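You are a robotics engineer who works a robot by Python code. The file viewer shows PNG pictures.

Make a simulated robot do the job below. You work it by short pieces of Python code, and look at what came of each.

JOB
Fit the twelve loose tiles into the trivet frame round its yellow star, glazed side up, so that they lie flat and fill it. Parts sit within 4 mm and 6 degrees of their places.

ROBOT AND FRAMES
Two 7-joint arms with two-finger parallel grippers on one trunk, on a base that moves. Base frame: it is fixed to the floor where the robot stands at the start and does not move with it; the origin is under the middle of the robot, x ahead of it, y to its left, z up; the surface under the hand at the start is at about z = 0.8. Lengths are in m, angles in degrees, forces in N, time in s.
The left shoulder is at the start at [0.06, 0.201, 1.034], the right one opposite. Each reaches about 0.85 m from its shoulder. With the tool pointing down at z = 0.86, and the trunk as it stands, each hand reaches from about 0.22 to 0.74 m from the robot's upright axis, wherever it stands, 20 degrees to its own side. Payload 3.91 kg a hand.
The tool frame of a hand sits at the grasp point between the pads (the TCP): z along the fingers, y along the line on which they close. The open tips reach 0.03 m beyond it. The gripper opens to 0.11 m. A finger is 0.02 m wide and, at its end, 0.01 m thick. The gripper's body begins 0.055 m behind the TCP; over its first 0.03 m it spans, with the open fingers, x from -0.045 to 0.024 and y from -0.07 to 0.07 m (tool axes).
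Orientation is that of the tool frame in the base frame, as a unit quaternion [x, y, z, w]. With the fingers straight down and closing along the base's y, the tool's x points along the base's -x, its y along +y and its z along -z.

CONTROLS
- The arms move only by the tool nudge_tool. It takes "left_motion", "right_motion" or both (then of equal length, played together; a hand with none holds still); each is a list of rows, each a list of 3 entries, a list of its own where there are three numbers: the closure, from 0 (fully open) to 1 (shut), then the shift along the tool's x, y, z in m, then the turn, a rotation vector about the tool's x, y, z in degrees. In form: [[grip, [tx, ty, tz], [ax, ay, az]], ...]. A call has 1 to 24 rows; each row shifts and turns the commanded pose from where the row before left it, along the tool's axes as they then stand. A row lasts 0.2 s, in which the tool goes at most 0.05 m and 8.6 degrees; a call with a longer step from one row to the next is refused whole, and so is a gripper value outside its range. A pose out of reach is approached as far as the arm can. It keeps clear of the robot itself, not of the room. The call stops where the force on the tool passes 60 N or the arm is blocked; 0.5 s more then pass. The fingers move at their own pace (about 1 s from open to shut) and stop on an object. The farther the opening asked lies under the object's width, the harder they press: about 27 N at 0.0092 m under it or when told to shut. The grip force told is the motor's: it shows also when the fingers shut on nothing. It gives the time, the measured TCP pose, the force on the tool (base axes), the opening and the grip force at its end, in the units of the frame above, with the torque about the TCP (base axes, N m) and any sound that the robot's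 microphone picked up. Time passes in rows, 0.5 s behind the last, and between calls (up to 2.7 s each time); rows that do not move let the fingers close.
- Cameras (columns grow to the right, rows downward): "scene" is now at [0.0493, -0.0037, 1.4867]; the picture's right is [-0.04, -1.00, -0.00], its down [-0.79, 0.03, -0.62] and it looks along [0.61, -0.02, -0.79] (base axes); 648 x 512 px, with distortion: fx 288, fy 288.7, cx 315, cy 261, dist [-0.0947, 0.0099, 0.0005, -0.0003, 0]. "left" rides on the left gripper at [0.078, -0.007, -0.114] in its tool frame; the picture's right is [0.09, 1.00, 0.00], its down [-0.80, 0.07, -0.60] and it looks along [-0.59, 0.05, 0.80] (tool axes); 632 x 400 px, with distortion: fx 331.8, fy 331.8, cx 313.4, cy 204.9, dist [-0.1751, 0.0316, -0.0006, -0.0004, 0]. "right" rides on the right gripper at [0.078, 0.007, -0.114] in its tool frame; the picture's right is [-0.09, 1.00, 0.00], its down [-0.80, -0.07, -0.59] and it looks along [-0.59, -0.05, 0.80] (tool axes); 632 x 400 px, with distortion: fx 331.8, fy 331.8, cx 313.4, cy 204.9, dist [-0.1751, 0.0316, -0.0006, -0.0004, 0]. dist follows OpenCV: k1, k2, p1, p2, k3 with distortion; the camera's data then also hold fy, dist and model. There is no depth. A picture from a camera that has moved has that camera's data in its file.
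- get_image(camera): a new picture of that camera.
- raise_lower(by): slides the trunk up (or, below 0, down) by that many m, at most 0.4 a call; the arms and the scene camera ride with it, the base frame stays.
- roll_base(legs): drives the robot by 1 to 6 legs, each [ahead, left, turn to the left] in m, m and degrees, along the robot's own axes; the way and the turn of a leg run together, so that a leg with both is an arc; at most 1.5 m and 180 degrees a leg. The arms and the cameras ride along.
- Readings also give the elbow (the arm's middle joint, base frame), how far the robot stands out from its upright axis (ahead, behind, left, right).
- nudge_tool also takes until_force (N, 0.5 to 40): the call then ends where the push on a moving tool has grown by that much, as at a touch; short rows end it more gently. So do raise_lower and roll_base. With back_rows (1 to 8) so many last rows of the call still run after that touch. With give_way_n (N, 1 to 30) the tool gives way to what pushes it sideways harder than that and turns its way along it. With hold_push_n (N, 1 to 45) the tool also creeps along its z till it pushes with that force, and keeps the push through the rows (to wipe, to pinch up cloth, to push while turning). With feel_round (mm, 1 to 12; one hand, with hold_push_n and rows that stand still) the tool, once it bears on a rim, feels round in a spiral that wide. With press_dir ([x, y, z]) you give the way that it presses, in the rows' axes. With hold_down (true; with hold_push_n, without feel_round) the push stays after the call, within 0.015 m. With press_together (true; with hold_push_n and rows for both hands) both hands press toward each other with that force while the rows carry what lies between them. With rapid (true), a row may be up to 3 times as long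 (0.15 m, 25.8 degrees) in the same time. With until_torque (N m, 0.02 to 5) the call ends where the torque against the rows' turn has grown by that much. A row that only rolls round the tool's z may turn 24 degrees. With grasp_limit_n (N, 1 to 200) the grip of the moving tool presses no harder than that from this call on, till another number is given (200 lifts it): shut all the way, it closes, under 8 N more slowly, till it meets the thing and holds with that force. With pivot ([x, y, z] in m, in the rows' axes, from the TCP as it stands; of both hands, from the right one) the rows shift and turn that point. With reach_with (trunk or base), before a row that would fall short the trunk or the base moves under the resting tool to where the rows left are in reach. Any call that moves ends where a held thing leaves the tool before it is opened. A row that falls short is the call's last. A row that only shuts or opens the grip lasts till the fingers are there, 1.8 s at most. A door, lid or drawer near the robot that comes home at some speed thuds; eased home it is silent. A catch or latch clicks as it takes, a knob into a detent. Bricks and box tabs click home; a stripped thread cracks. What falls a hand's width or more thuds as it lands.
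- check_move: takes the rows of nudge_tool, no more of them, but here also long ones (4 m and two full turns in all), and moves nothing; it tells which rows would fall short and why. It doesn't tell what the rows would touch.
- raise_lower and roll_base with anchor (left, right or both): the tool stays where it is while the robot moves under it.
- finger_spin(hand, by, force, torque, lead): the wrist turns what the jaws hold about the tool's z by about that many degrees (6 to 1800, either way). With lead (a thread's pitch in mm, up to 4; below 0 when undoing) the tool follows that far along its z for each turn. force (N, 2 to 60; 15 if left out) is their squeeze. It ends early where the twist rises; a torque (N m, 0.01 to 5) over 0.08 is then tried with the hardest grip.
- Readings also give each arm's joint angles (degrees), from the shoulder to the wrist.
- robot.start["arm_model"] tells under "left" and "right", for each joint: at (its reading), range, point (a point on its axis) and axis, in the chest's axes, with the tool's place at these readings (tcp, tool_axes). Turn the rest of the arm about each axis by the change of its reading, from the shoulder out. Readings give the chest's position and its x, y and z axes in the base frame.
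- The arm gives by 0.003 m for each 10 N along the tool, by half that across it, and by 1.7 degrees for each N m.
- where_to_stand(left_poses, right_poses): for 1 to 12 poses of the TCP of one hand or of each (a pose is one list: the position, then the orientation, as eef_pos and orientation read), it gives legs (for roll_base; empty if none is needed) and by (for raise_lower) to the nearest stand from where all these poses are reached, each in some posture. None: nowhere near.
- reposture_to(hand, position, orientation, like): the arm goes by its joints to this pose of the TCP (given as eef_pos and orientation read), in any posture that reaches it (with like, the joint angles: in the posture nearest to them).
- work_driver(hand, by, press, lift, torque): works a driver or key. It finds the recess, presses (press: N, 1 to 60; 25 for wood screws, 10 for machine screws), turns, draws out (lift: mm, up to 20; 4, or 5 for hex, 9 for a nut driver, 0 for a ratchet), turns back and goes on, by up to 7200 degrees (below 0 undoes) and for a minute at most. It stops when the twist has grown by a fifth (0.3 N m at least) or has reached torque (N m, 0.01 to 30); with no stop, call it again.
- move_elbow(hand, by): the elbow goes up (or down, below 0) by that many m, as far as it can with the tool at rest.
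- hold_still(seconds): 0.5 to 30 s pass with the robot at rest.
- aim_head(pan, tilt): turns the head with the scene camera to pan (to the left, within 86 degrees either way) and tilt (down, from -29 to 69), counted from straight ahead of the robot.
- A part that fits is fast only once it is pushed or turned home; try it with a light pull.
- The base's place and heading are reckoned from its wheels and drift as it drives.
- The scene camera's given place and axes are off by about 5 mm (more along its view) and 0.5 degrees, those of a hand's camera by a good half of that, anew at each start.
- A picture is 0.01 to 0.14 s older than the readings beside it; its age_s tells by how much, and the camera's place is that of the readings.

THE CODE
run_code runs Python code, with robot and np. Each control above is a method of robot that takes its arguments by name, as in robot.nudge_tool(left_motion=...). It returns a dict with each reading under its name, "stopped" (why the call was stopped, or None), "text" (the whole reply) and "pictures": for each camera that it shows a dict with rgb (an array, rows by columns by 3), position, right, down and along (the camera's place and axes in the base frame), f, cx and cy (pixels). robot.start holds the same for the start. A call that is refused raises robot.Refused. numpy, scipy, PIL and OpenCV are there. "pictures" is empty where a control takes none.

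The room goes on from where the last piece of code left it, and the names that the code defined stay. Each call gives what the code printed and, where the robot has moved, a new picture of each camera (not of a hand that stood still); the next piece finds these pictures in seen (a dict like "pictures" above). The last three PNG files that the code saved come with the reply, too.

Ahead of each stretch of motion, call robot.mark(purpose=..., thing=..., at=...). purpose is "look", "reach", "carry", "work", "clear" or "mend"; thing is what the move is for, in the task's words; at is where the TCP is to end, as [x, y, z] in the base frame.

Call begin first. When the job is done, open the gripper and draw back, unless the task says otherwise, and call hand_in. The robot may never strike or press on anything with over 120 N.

Request:
begin()

```text
The code runs in /workdir/runs/start0.
time: 0.0
left_eef_pos: [0.4394, 0.0739, 1.1122]
left_orientation: [0.0, 1.0, -0.001, -0.001]
left_wrist_force: [0.1, -0.2, 0.0]
left_ft_torque: [0.0, 0.0, -0.01]
left_opening: 0.1101
left_grasp_force: 0.1
left_joint angles: [-30.1, 23.6, -0.3, 82.2, -17.3, 84.6, 33.0]
left_elbow: [0.1747, 0.2421, 1.3478]
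right_eef_pos: [0.3631, -0.2596, 1.0798]
right_orientation: [-0.001, 1.0, 0.0, -0.001]
right_wrist_force: [0.0, 0.3, -0.4]
right_ft_torque: [-0.01, 0.04, -0.01]
right_opening: 0.1101
right_grasp_force: 0.0
right_joint angles: [-11.5, 0.3, -5.3, 104.9, -20.4, 77.8, 11.1]
right_elbow: [0.0627, -0.3163, 1.352]
trunk travel left (down, up): [-0.478, 0.112]
robot x, y, heading: [0.0004, 0.0023, -0.0]
stands out: [0.491, 0.287, 0.316, 0.384]
chest position: [0.0008, 0.001, 1.0333]
chest axes: [[1.0, 0.0, -0.0014], [0.0, 1.0, 0.0004], [0.0014, -0.0004, 1.0]]
head pan, tilt: [-2.2, 51.9]
at 0 s; pictures: scene, right, left
```

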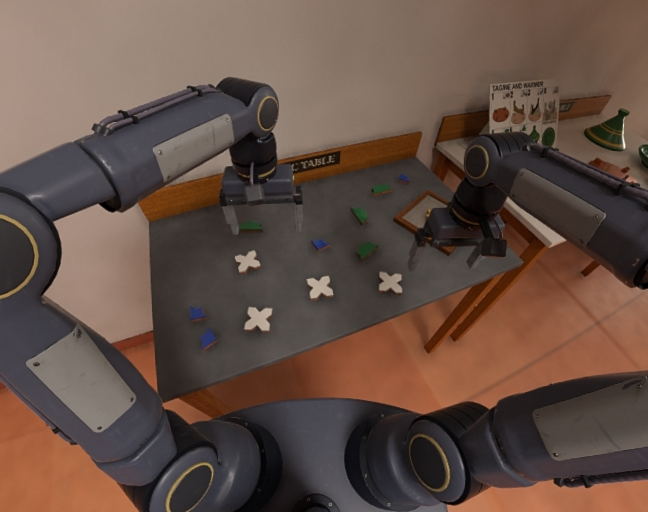

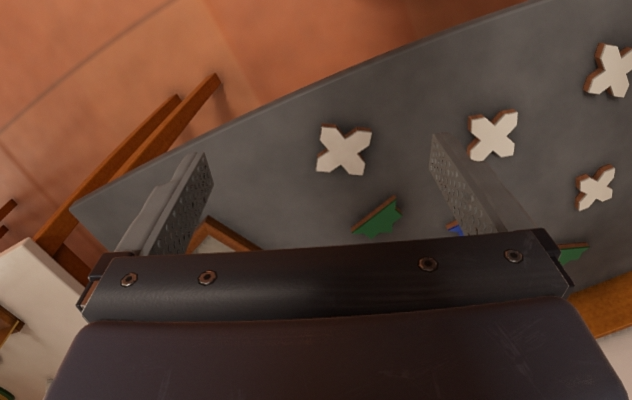

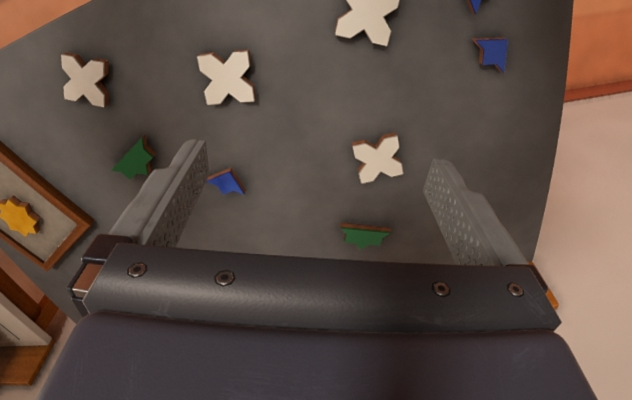

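```python
import cv2, json
from PIL import Image
print(robot.start.keys())
for k,v in robot.start.items():
    if k not in ('pictures','text'): print(k, v)
for c,p in robot.start['pictures'].items():
    print(c, {k:(v if k!='rgb' else v.shape) for k,v in p.items()})
s=robot.start['pictures']['scene']['rgb']
Image.fromarray(s[130:410,140:540]).resize((1600,1120),Image.LANCZOS).save('a.png')
Image.fromarray(robot.start['pictures']['left']['rgb']).resize((1580,1000),Image.LANCZOS).save('b.png')
Image.fromarray(robot.start['pictures']['right']['rgb']).resize((1580,1000),Image.LANCZOS).save('c.png')
print([m for m in dir(robot) if not m.startswith('_')])
```

```text
dict_keys(['stopped', 'text', 'time', 'left_eef_pos', 'left_orientation', 'left_wrist_force', 'left_ft_torque', 'left_opening', 'left_grasp_force', 'left_joint angles', 'left_elbow', 'right_eef_pos', 'right_orientation', 'right_wrist_force', 'right_ft_torque', 'right_opening', 'right_grasp_force', 'right_joint angles', 'right_elbow', 'trunk travel left (down, up)', 'robot x, y, heading', 'stands out', 'chest position', 'chest axes', 'head pan, tilt', 'pictures', 'arm_model'])
stopped None
time 0.0
left_eef_pos [0.4394, 0.0739, 1.1122]
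left_orientation [0.0, 1.0, -0.001, -0.001]
left_wrist_force [0.1, -0.2, 0.0]
left_ft_torque [0.0, 0.0, -0.01]
left_opening 0.1101
left_grasp_force 0.1
left_joint angles [-30.1, 23.6, -0.3, 82.2, -17.3, 84.6, 33.0]
left_elbow [0.1747, 0.2421, 1.3478]
right_eef_pos [0.3631, -0.2596, 1.0798]
right_orientation [-0.001, 1.0, 0.0, -0.001]
right_wrist_force [0.0, 0.3, -0.4]
right_ft_torque [-0.01, 0.04, -0.01]
right_opening 0.1101
right_grasp_force 0.0
right_joint angles [-11.5, 0.3, -5.3, 104.9, -20.4, 77.8, 11.1]
right_elbow [0.0627, -0.3163, 1.352]
trunk travel left (down, up) [-0.478, 0.112]
robot x, y, heading [0.0004, 0.0023, -0.0]
stands out [0.491, 0.287, 0.316, 0.384]
chest position [0.0008, 0.001, 1.0333]
chest axes [[1.0, 0.0, -0.0014], [0.0, 1.0, 0.0004], [0.0014, -0.0004, 1.0]]
head pan, tilt [-2.2, 51.9]
arm_model {'left': {'at': [-30.09, 23.64, -0.31, 82.23, -17.28, 84.63, 33.02], 'range': [[-129.0, 129.0], [-84.0, 118.0], [-147.0, 147.0], [2.0, 152.0], [-164.0, 164.0], [-115.0, 115.0], [-172.0, 172.0]], 'point': [[0.0588, 0.1466, -0.1509], [0.0585, 0.2019, 0.0002], [0.0936, 0.2146, 0.0945], [0.1754, 0.2443, 0.3145], [0.2587, 0.1902, 0.3054], [0.4359, 0.0751, 0.2859], [0.436, 0.075, 0.2159]], 'axis': [[-0.0013, 0.3433, 0.9392], [0.5018, 0.8126, -0.2963], [-0.3456, -0.1257, -0.9299], [0.4976, 0.8157, -0.2952], [-0.835, 0.5425, 0.0917], [0.5449, 0.8385, 0.0007], [-0.0019, 0.0004, 1.0]], 'slides': [False, False, False, False, False, False, False], 'tcp': [0.4363, 0.075, 0.0809], 'tool_axes': [[-1.0, 0.0, -0.0019], [0.0, 1.0, -0.0004], [0.0019, -0.0004, -1.0]]}, 'right': {'at': [-11.49, 0.33, -5.33, 104.93, -20.38, 77.75, 11.05], 'range': [[-129.0, 129.0], [-84.0, 118.0], [-147.0, 147.0], [2.0, 152.0], [-164.0, 164.0], [-115.0, 115.0], [-172.0, 172.0]], 'point': [[0.0588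, -0.1458, -0.1508], [0.0585, -0.201, 0.0004], [0.059, -0.2356, 0.0957], [0.06, -0.3164, 0.3181], [0.1558, -0.2977, 0.2971], [0.3593, -0.2579, 0.2524], [0.3595, -0.2579, 0.1824]], 'axis': [[0.0013, 0.3425, -0.9395], [-0.1996, 0.9207, 0.3354], [0.0043, -0.3414, 0.9399], [-0.1078, 0.9343, 0.3399], [0.9595, 0.1873, -0.2105], [-0.1917, 0.9815, -0.0005], [0.0018, -0.0002, -1.0]], 'slides': [False, False, False, False, False, False, False], 'tcp': [0.3597, -0.258, 0.0474], 'tool_axes': [[-1.0, 0.0, -0.0018], [0.0, 1.0, -0.0002], [0.0018, -0.0002, -1.0]]}}
scene {'position': array([ 0.0493, -0.0037,  1.4867]), 'right': array([-3.890e-02, -9.992e-01, -4.000e-04]), 'down': array([-0.7877,  0.0309, -0.6153]), 'along': array([ 0.6148, -0.0237, -0.7883]), 'f': 288.0, 'cx': 315.0, 'cy': 261.0, 'fy': 288.7, 'dist': array([-0.0947,  0.0099,  0.0005, -0.0003,  0.    ]), 'model': 'radial', 'age_s': 0.027, 'rgb': (512, 648, 3)}
right {'position': array([ 0.2846, -0.2514,  1.1931]), 'right': array([8.740e-02, 9.962e-01, 8.000e-04]), 'down': array([ 0.8028, -0.071 ,  0.592 ]), 'along': array([ 0.5898, -0.0511, -0.806 ]), 'f': 331.8, 'cx': 313.4, 'cy': 204.9, 'fy': 331.8, 'dist': array([-0.1751,  0.0316, -0.0006, -0.0004,  0.    ]), 'model': 'radial', 'age_s': 0.046, 'rgb': (400, 632, 3)}
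left {'position': array([0.3605, 0.0678, 1.2263]), 'right': array([-0.0865,  0.9962,  0.0011]), 'down': array([0.8017, 0.069 , 0.5937]), 'along': array([ 0.5914,  0.0522, -0.8047]), 'f': 331.8, 'cx': 313.4, 'cy': 204.9, 'fy': 331.8, 'dist': array([-0.1751,  0.0316, -0.0006, -0.0004,  0.    ]), 'model': 'radial', 'age_s': 0.039, 'rgb': (400, 632, 3)}
['Refused', 'start']
at 0 s; pictures: a.png, b.png, c.png
```

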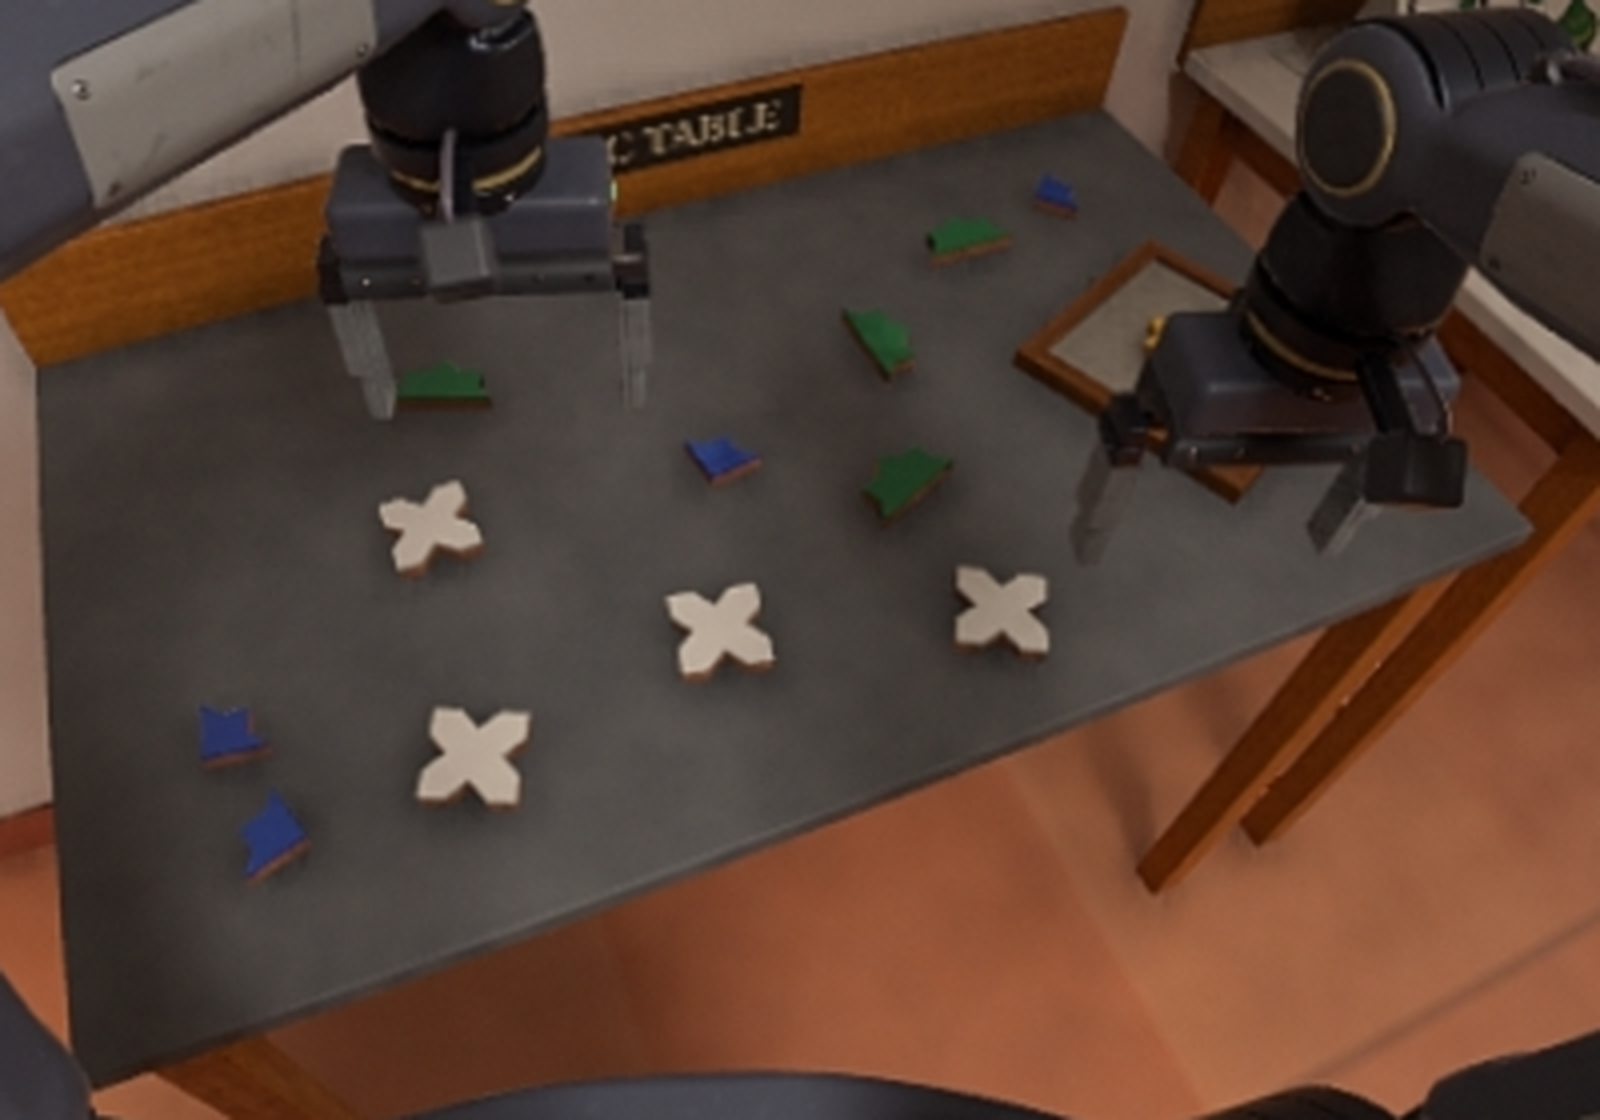

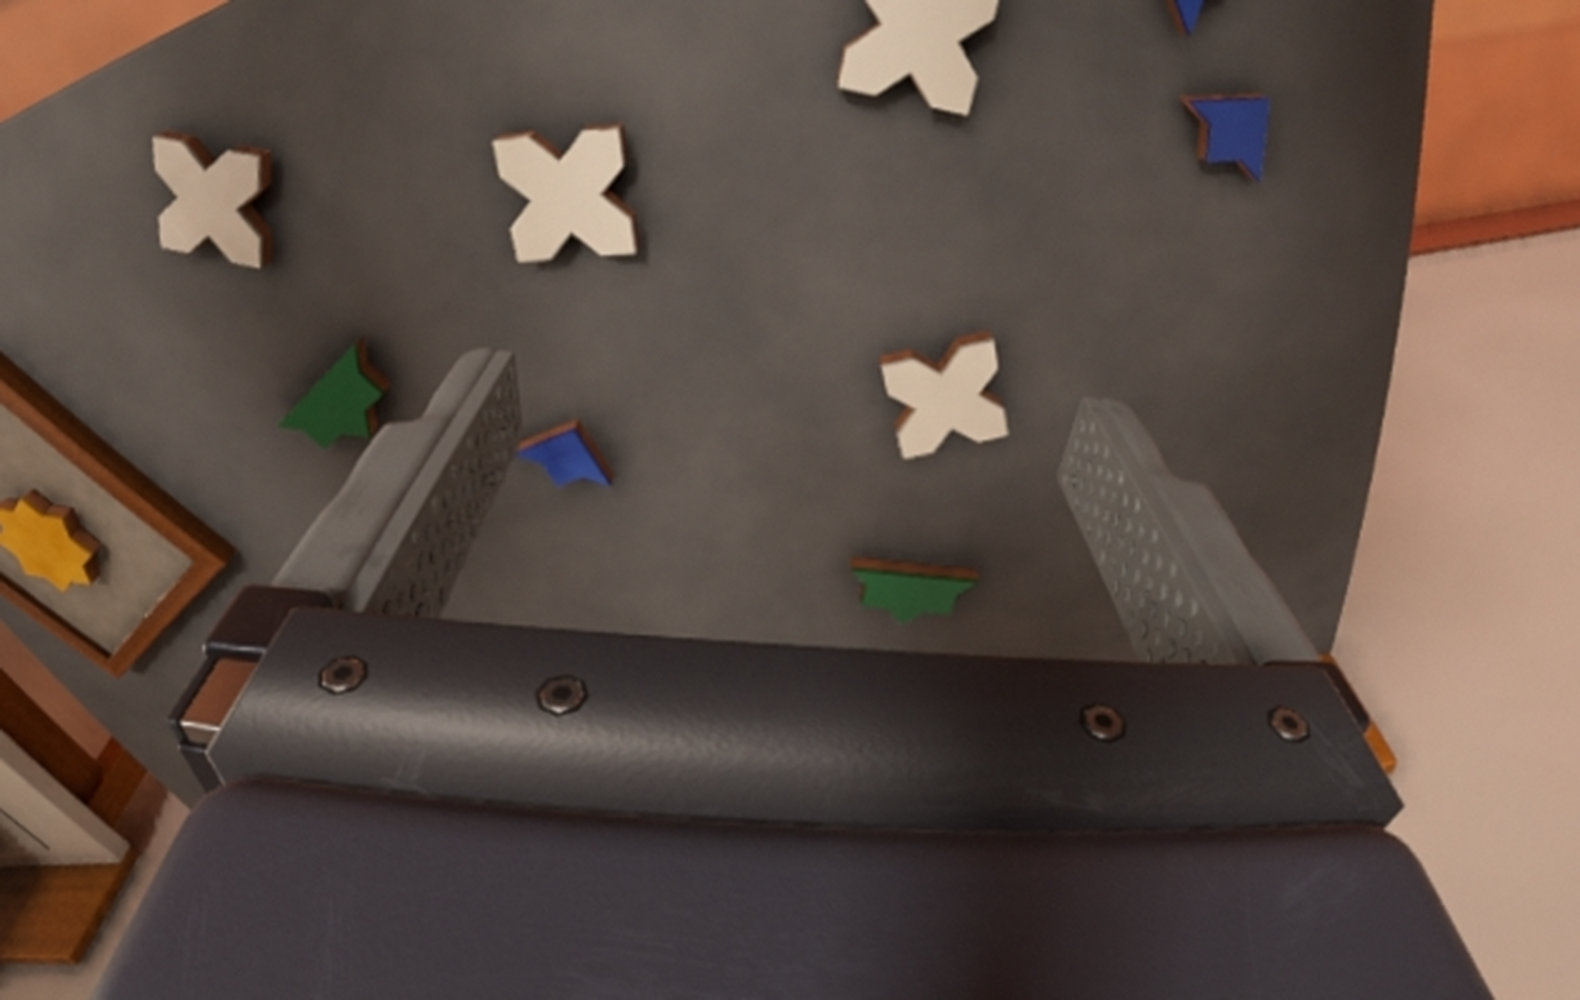

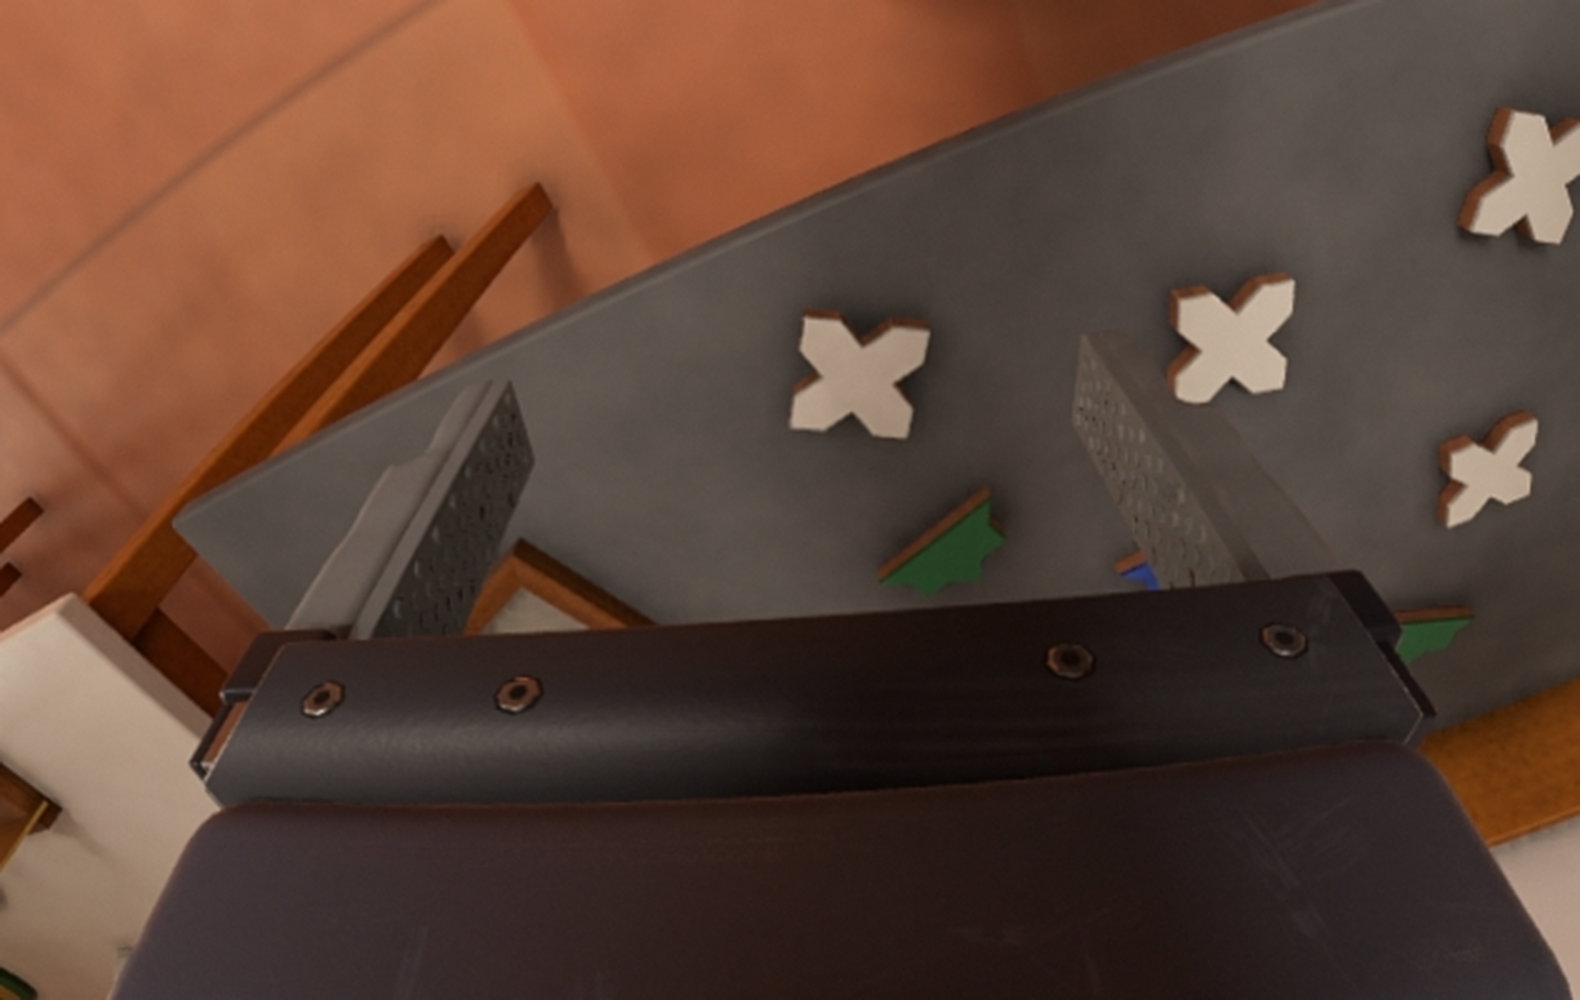

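```python
from scipy.spatial.transform import Rotation as Rot, Slerp
from scipy.optimize import least_squares, minimize
from scipy import ndimage as ndi
def camRt(p):
    R=np.stack([p['right'],p['down'],p['along']]).astype(float)
    u,s,vt=np.linalg.svd(R); R=u@vt
    return R,np.array(p['position'],float)
def proj(p,X):
    R,t=camRt(p); X=np.asarray(X,float); Y=(X-t)@R.T
    z=np.maximum(Y[...,2],1e-3); x=Y[...,0]/z; y=Y[...,1]/z
    k1,k2,p1,p2,k3=p['dist']; r2=x*x+y*y
    d=1+k1*r2+k2*r2**2+k3*r2**3
    xd=x*d+2*p1*x*y+p2*(r2+2*x*x); yd=y*d+p1*(r2+2*y*y)+2*p2*x*y
    return np.stack([p['f']*xd+p['cx'],p['fy']*yd+p['cy']],-1)
def rays(p,uv):
    uv=np.asarray(uv,float).reshape(-1,1,2)
    K=np.array([[p['f'],0,p['cx']],[0,p['fy'],p['cy']],[0,0,1]])
    n=cv2.undistortPointsIter(uv,K,np.array(p['dist'],float),None,None,(cv2.TERM_CRITERIA_COUNT|cv2.TERM_CRITERIA_EPS,100,1e-10)).reshape(-1,2)
    R,t=camRt(p); d=np.c_[n,np.ones(len(n))]@R
    return t,d/np.linalg.norm(d,axis=1)[:,None]
def back(p,uv,z):
    t,d=rays(p,uv); s=(z-t[2])/d[:,2]; return t+d*s[:,None]
def tri(obs):
    A=np.zeros((3,3));b=np.zeros(3);L=[]
    for p,uv in obs:
        t,d=rays(p,[uv]); d=d[0]; M=np.eye(3)-np.outer(d,d); A+=M;b+=M@t;L.append((M,t))
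    X=np.linalg.solve(A,b); return X,[round(float(np.linalg.norm(M@(X-t)))*1000,1) for M,t in L]
def ortho(p,z,x0,x1,y0,y1,res=0.001,grid=0.05):
    xs=np.arange(x1,x0,-res); ys=np.arange(y1,y0,-res)
    X,Y=np.meshgrid(xs,ys,indexing='ij')
    uv=proj(p,np.stack([X,Y,np.full_like(X,z)],-1)).astype(np.float32)
    im=cv2.remap(np.ascontiguousarray(p['rgb']),uv[...,0],uv[...,1],cv2.INTER_CUBIC)
    if grid:
        for x in np.arange(np.ceil(x0/grid)*grid,x1,grid):
            r=int(round((x1-x)/res)); cv2.putText(im,f'{x:.2f}',(2,r),0,0.4,(255,255,0),1)
            for y in np.arange(np.ceil(y0/grid)*grid,y1,grid):
                c=int(round((y1-y)/res)); cv2.circle(im,(c,r),1,(0,255,255),-1)
        for y in np.arange(np.ceil(y0/grid)*grid,y1,grid):
            c=int(round((y1-y)/res)); cv2.putText(im,f'{y:.2f}',(c-15,12),0,0.4,(255,255,0),1)
    return im
def save(im,n): Image.fromarray(im).save(n)
P0=robot.start['pictures']
S,L_,R_=P0['scene'],P0['left'],P0['right']
def sc(x,y): return (140+(x+0.5)/4-0.5,130+(y+0.5)/4-0.5)
def hc(x,y): return ((x+0.5)/2.5-0.5,(y+0.5)/2.5-0.5)
print(tri([(S,sc(1002,608)),(L_,hc(208,201)),(R_,hc(858,379))]))
print(tri([(S,sc(720,627)),(L_,hc(565,196)),(R_,hc(1233,342))]))
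print(tri([(S,sc(430,525)),(L_,hc(945,399)),(R_,hc(1491,472))]))
save(ortho(S,0.81,0.15,0.95,-0.7,0.5,0.001),'a.png')
save(ortho(L_,0.81,0.15,0.95,-0.7,0.5,0.001),'b.png')
save(ortho(R_,0.81,0.15,0.95,-0.7,0.5,0.001),'c.png')
```

```text
(array([ 0.48459473, -0.23025305,  0.81580085]), [5.3, 2.0, 4.1])
(array([ 0.47734021, -0.0319756 ,  0.81579007]), [5.1, 1.6, 5.1])
(array([0.57486   , 0.17728725, 0.8156162 ]), [4.9, 0.6, 5.0])
at 0 s; pictures: a.png, b.png, c.png
```

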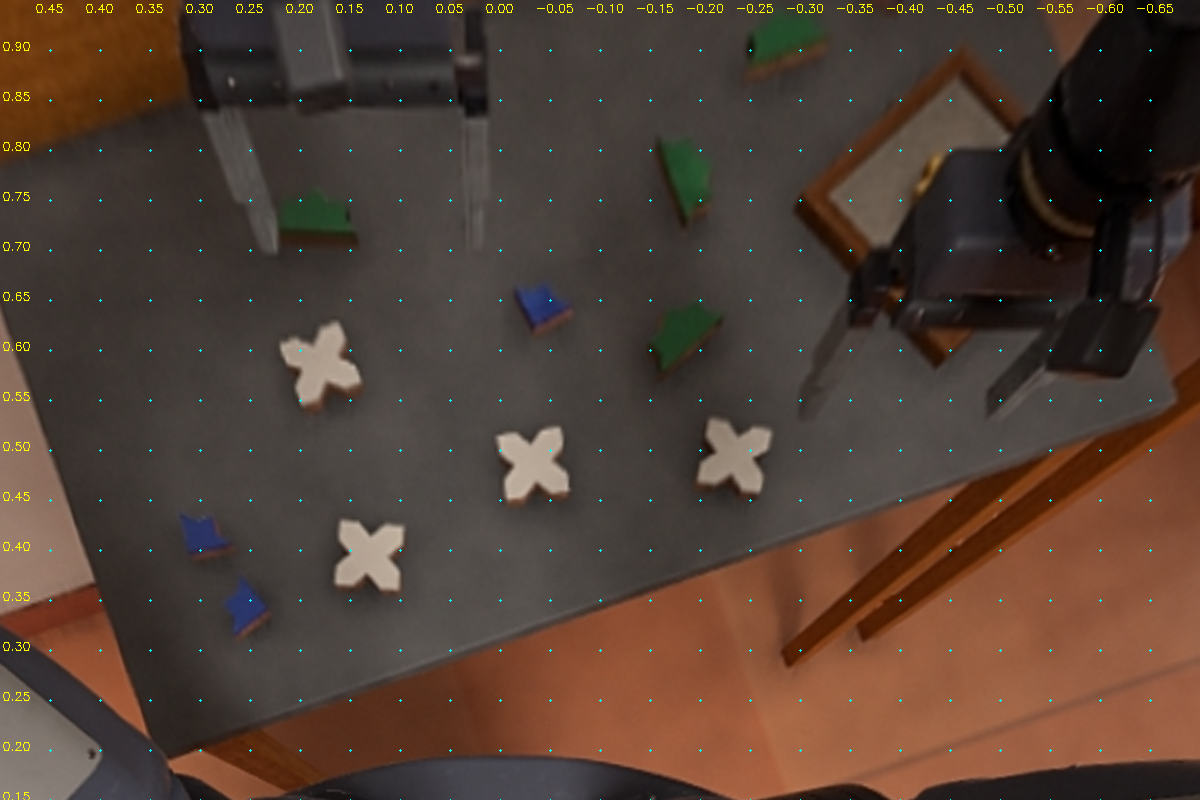

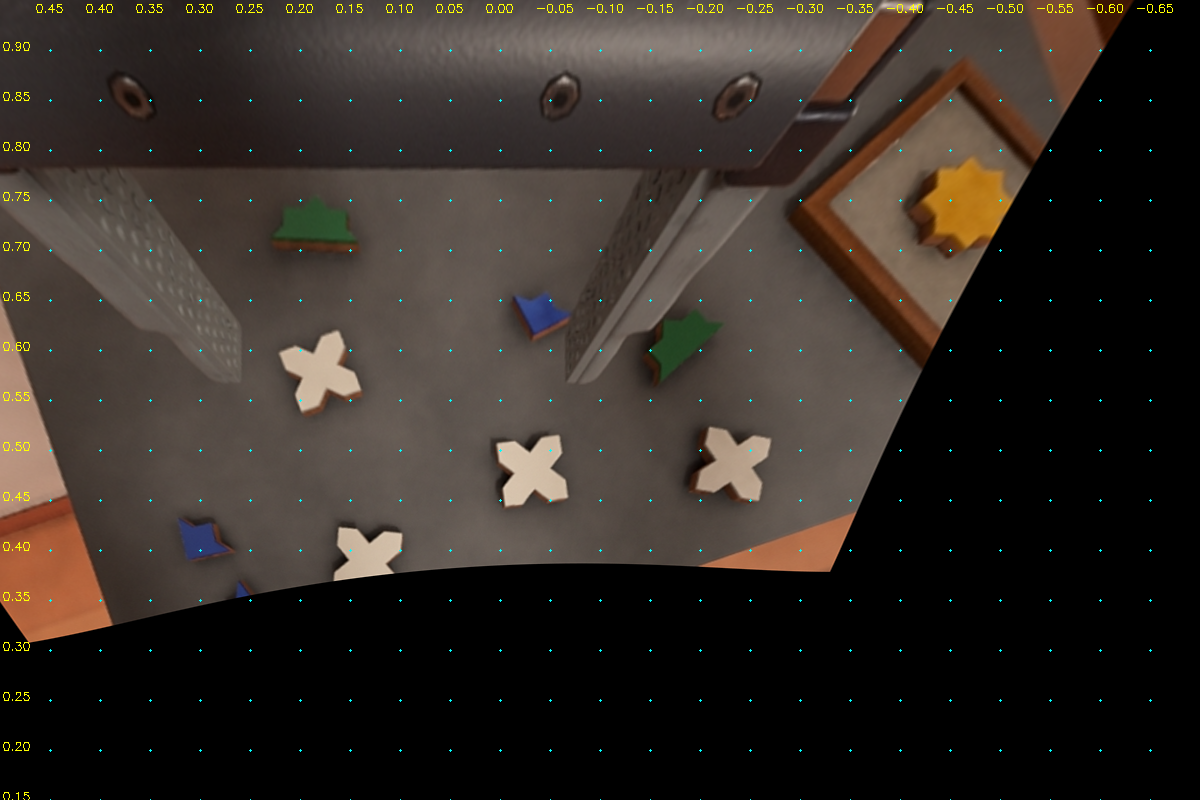

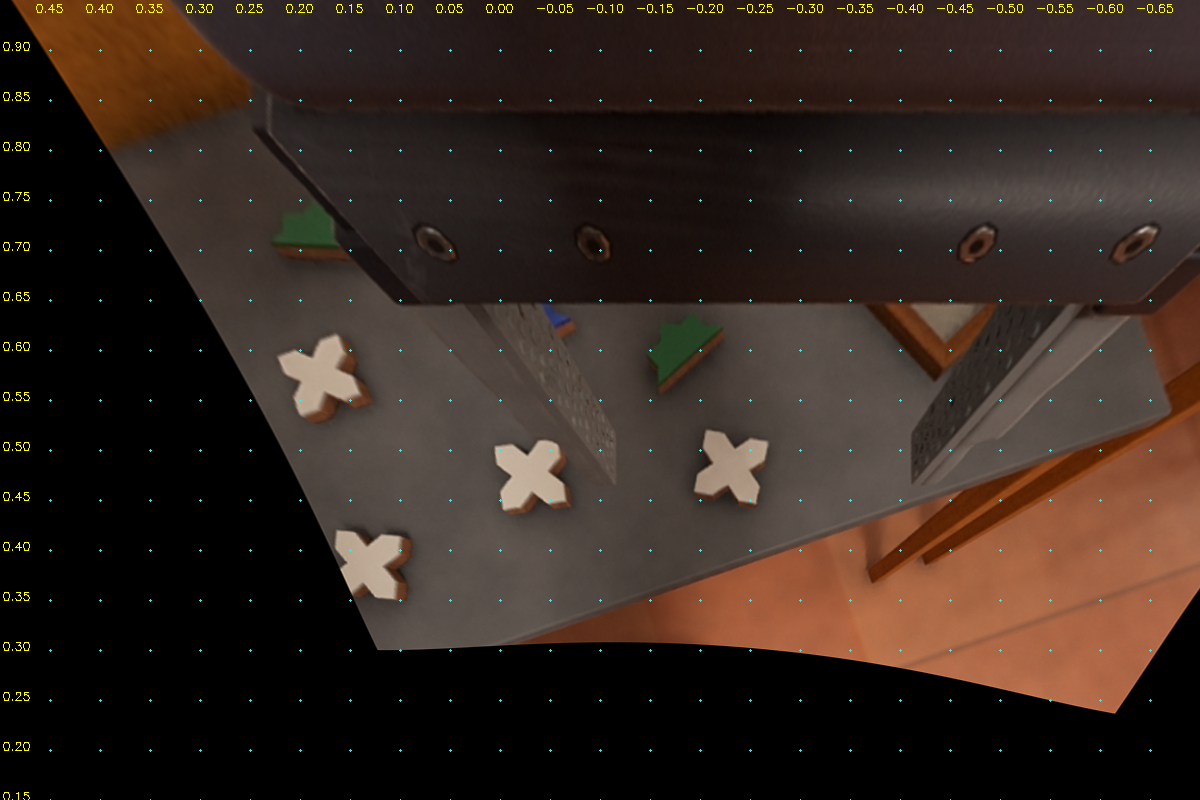

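```python
def avg_img(cam,n=4):
    ps=[]
    for i in range(n):
        r=robot.get_image(camera=cam); ps.append(r['pictures'][cam])
    p=dict(ps[-1]); p['rgbf']=np.mean([q['rgb'].astype(np.float32) for q in ps],0); p['rgb']=np.clip(p['rgbf']+0.5,0,255).astype(np.uint8); p['cam']=cam
    p['read']={k:v for k,v in r.items() if k not in('pictures',)}
    return p,ps
S1,ps=avg_img('scene',2)
print(S1['read']['text'])
print(np.std(ps[0]['rgb'].astype(float)-ps[1]['rgb'].astype(float)), ps[0]['position'],ps[1]['position'])
save(ortho(S1,0.812,0.5,1.15,-0.8,0.0,0.0006),'a.png')
save(ortho(L_,0.815,0.55,0.92,-0.6,-0.25,0.0004),'b.png')
save(ortho(L_,0.812,0.38,0.68,-0.1,0.35,0.0003),'c.png')
```

```text
taken
1.0817938536276694 [ 0.0493 -0.0037  1.4867] [ 0.0493 -0.0037  1.4867]
at 0 s; pictures: a.png, b.png, c.png
```

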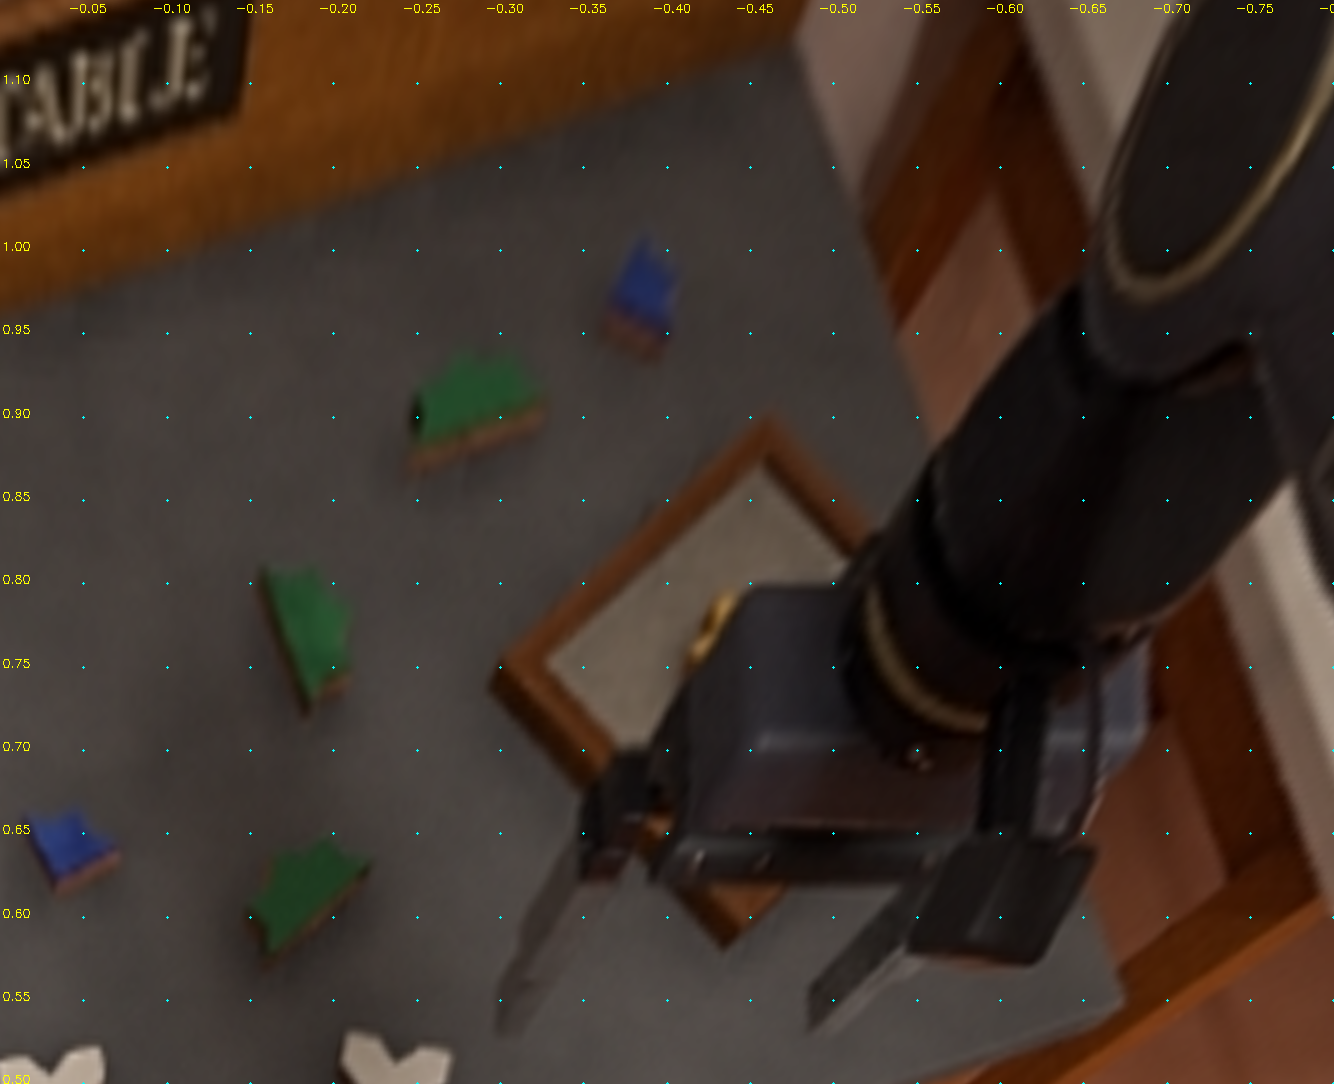

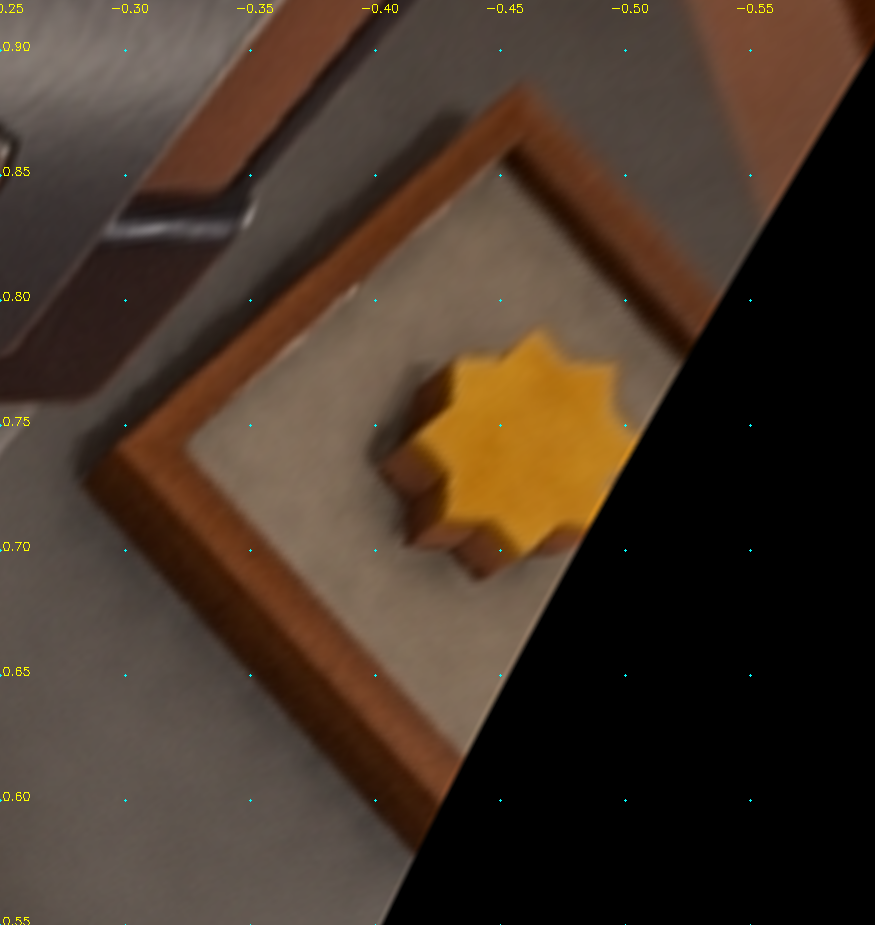

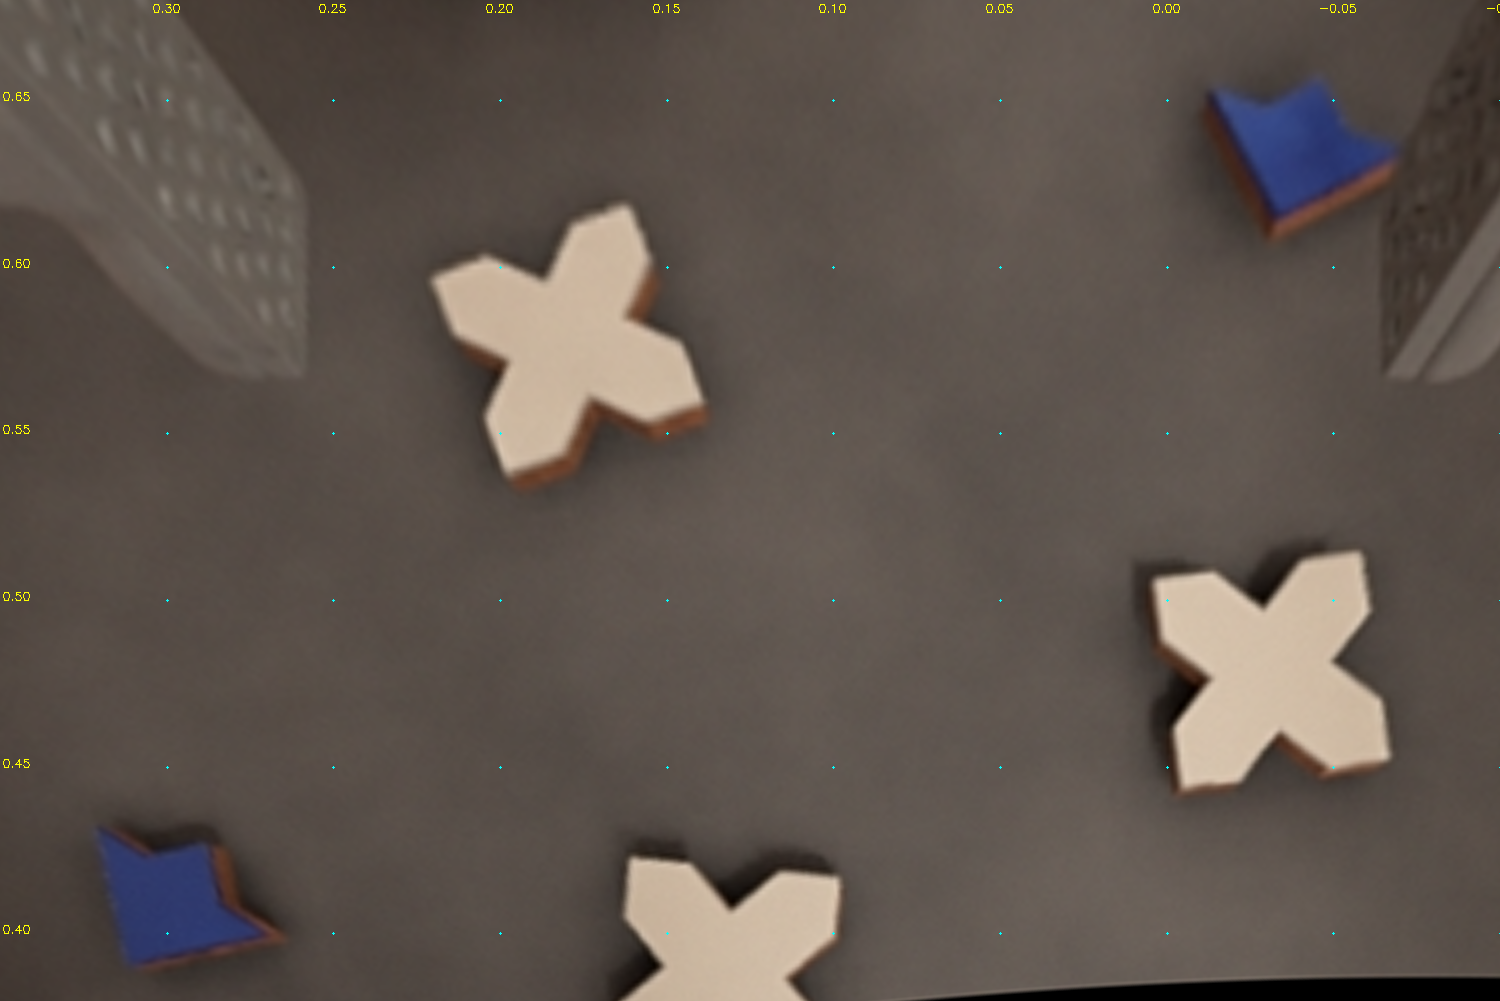

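```python
import time as _t
def nominal(kind,D):
    R=D/2; a=R/np.sqrt(2); b=R-a
    q=[(R,0),(a,b),(a,a),(b,a)]
    rot=lambda P,k:[[(x,y),(-y,x),(-x,-y),(y,-x)][k] for x,y in P]
    if kind=='S': P=sum([rot(q,k) for k in range(4)],[])
    if kind=='G': P=q+rot(q,1)+[(-R,0)]
    if kind=='B': P=q+[(0,R),(0,0)]
    if kind=='C': P=sum([rot([(R,0),(a,b),(b,b),(b,a)],k) for k in range(4)],[])
    return np.array(P,float)
def shape(kind,D,e,e2=None):
    P=nominal(kind,D); n=len(P); T=np.roll(P,-1,0)-P; T/=np.linalg.norm(T,axis=1)[:,None]
    N=np.c_[T[:,1],-T[:,0]]; off=np.full(n,e,float)
    if e2 is not None:
        if kind=='G': off[-1]=e2
        if kind=='B': off[-2:]=e2
    c=(N*P).sum(1)-off; N0=np.roll(N,1,0); c0=np.roll(c,1)
    det=N0[:,0]*N[:,1]-N0[:,1]*N[:,0]
    return np.c_[(c0*N[:,1]-c*N0[:,1])/det,(N0[:,0]*c-N[:,0]*c0)/det]
def R2(d): a=np.radians(d); return np.array([[np.cos(a),-np.sin(a)],[np.sin(a),np.cos(a)]])
def place(P,pose,z): 
    Q=P@R2(pose[2]).T+np.array(pose[:2]); return np.c_[Q,np.full(len(Q),z)]
def score_img(p,kind):
    key='sc'+kind
    if key not in p:
        f=p.get('rgbf',p['rgb']).astype(np.float32); r,g,b=f[...,0],f[...,1],f[...,2]
        p[key]={'C':(g+b)/2,'G':g-(r+b)/2*1.0,'B':b-g,'S':g-b}[kind].astype(np.float32)
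    return p[key]
def samp(im,uv): return ndi.map_coordinates(im,[uv[...,1],uv[...,0]],order=1,mode='nearest')
THR={'C':130,'G':12,'B':20,'S':55}
def coarse(p,kind,xy,z,D=0.093,e=0.001,rad=0.06,res=0.001):
    g=np.arange(-rad,rad,res); X,Y=np.meshgrid(xy[0]+g,xy[1]+g,indexing='ij')
    m=samp(score_img(p,kind),proj(p,np.stack([X,Y,np.full_like(X,z)],-1)))>THR[kind]
    lab,n=ndi.label(m); 
    cs=[(np.hypot(X[lab==i].mean()-xy[0],Y[lab==i].mean()-xy[1]),i) for i in range(1,n+1) if (lab==i).sum()>300]
    m=lab==min(cs)[1]; c=np.array([X[m].mean(),Y[m].mean()])
    P=shape(kind,D,e); M=cv2.moments((P*1000).astype(np.float32)); cen=np.array([M['m10'],M['m01']])/M['m00']/1000
    best=None
    for a in np.arange(0,{'C':90,'S':45}.get(kind,360),2.):
        o=c-R2(a)@cen; Q=place(P,(o[0],o[1],a),z)
        im=np.zeros(m.shape,np.uint8); cv2.fillPoly(im,[np.round(np.c_[(Q[:,1]-Y[0,0])/res,(Q[:,0]-X[0,0])/res]*16).astype(np.int32)],1,shift=4)
        s=(m&(im>0)).sum()/(m|(im>0)).sum()
        if best is None or s>best[0]: best=(s,np.array([o[0],o[1],a]))
    return best
init={'B1':(0.41,0.30),'B2':(0.345,0.255),'B3':(0.635,-0.04),'B4':(0.97,-0.39),'C1':(0.39,0.13),'C2':(0.58,0.177),'C3':(0.48,-0.03),'C4':(0.49,-0.23),'G1':(0.73,0.185),'G2':(0.615,-0.18),'G3':(0.775,-0.185),'G4':(0.91,-0.285)}
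T0={}
for n,xy in init.items():
    s,po=coarse(S1,n[0],xy,0.813); T0[n]=po; print(n,round(s,2),po.round(4))
def overlay(p,polys,scale=3,box=None,pts=None,gain=1.0):
    im=p['rgb']; 
    if box is None: box=(0,0,im.shape[1],im.shape[0])
    x0,y0,x1,y1=[int(v) for v in box]; x0=max(x0,0);y0=max(y0,0)
    im=np.clip(im[y0:y1,x0:x1].astype(float)*gain,0,255).astype(np.uint8)
    im=cv2.resize(im,None,fx=scale,fy=scale,interpolation=cv2.INTER_CUBIC)
    for Q in polys:
        col=(255,0,255)
        if isinstance(Q,tuple): Q,col=Q
        Qd=np.concatenate([np.linspace(Q[i],Q[(i+1)%len(Q)],6,endpoint=False) for i in range(len(Q))])
        uv=(proj(p,Qd)-[x0,y0]+0.5)*scale-0.5
        if np.abs(uv).max()<1e4: cv2.polylines(im,[np.round(uv*16).astype(np.int32)],True,col,1,cv2.LINE_AA,4)
    if pts is not None:
        for u in pts:
            cv2.circle(im,tuple(np.round(((u-[x0,y0]+0.5)*scale-0.5)*16).astype(int)),20,(0,255,255),-1,cv2.LINE_AA,4)
    return im
save(overlay(S1,[place(shape(n[0],0.093,0.001),T0[n],0.813) for n in T0],5,(170,160,450,360),gain=1.5),'a.png')
# table edge and legs
print('table corners',back(S1,[sc(78,1088),sc(1531,528),sc(1105,108),sc(37,366)],0.801).round(3))
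print('R cam corner',back(R_,[hc(174,520),hc(1300,0)],0.801).round(3))
print('leg feet scene',back(S1,[sc(1153,893),sc(1138,868),sc(1170,878),sc(1256,846)],0.0).round(3))
print('leg feet right',back(R_,[hc(540,182),hc(553,208),hc(443,236)],0.0).round(3))
print('chest edge',back(S1,[(315,398)],0.8),back(S1,[(315,398)],0.3))
Image.fromarray(np.clip(S1['rgb'][330:512,100:560]*1.8,0,255).astype(np.uint8)).resize((1610,637),Image.LANCZOS).save('b.png')
```

```text
B1 0.92 [  0.394    0.3108 282.    ]
B2 0.92 [ 0.3398  0.2308 38.    ]
B3 0.88 [ 6.211e-01 -3.240e-02  2.960e+02]
B4 0.82 [  0.9697  -0.3632 240.    ]
C1 0.89 [ 0.394   0.1301 42.    ]
C2 0.86 [ 0.5845  0.1791 68.    ]
C3 0.91 [ 4.854e-01 -3.260e-02  5.200e+01]
C4 0.37 [ 0.4888 -0.2448 42.    ]
G1 0.89 [7.150e-01 1.853e-01 2.660e+02]
G2 0.92 [ 6.037e-01 -1.928e-01  3.120e+02]
G3 0.89 [ 7.681e-01 -1.703e-01  2.000e+02]
G4 0.85 [ 8.953e-01 -2.884e-01  2.900e+02]
table corners [[ 0.194  0.346  0.801]
 [ 0.556 -0.683  0.801]
 [ 1.143 -0.486  0.801]
 [ 0.785  0.553  0.801]]
R cam corner [[ 0.542 -0.677  0.801]
 [ 0.307 -0.02   0.801]]
leg feet scene [[ 0.564 -0.628  0.   ]
 [ 0.6   -0.616  0.   ]
 [ 0.583 -0.657  0.   ]
 [ 0.62  -0.791  0.   ]]
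leg feet right [[ 0.543 -0.623  0.   ]
 [ 0.582 -0.613  0.   ]
 [ 0.602 -0.79   0.   ]]
chest edge [[ 0.19656939 -0.00923141  0.8       ]] [[ 0.30379918 -0.01325894  0.3       ]]
at 0 s; pictures: a.png, b.png
```

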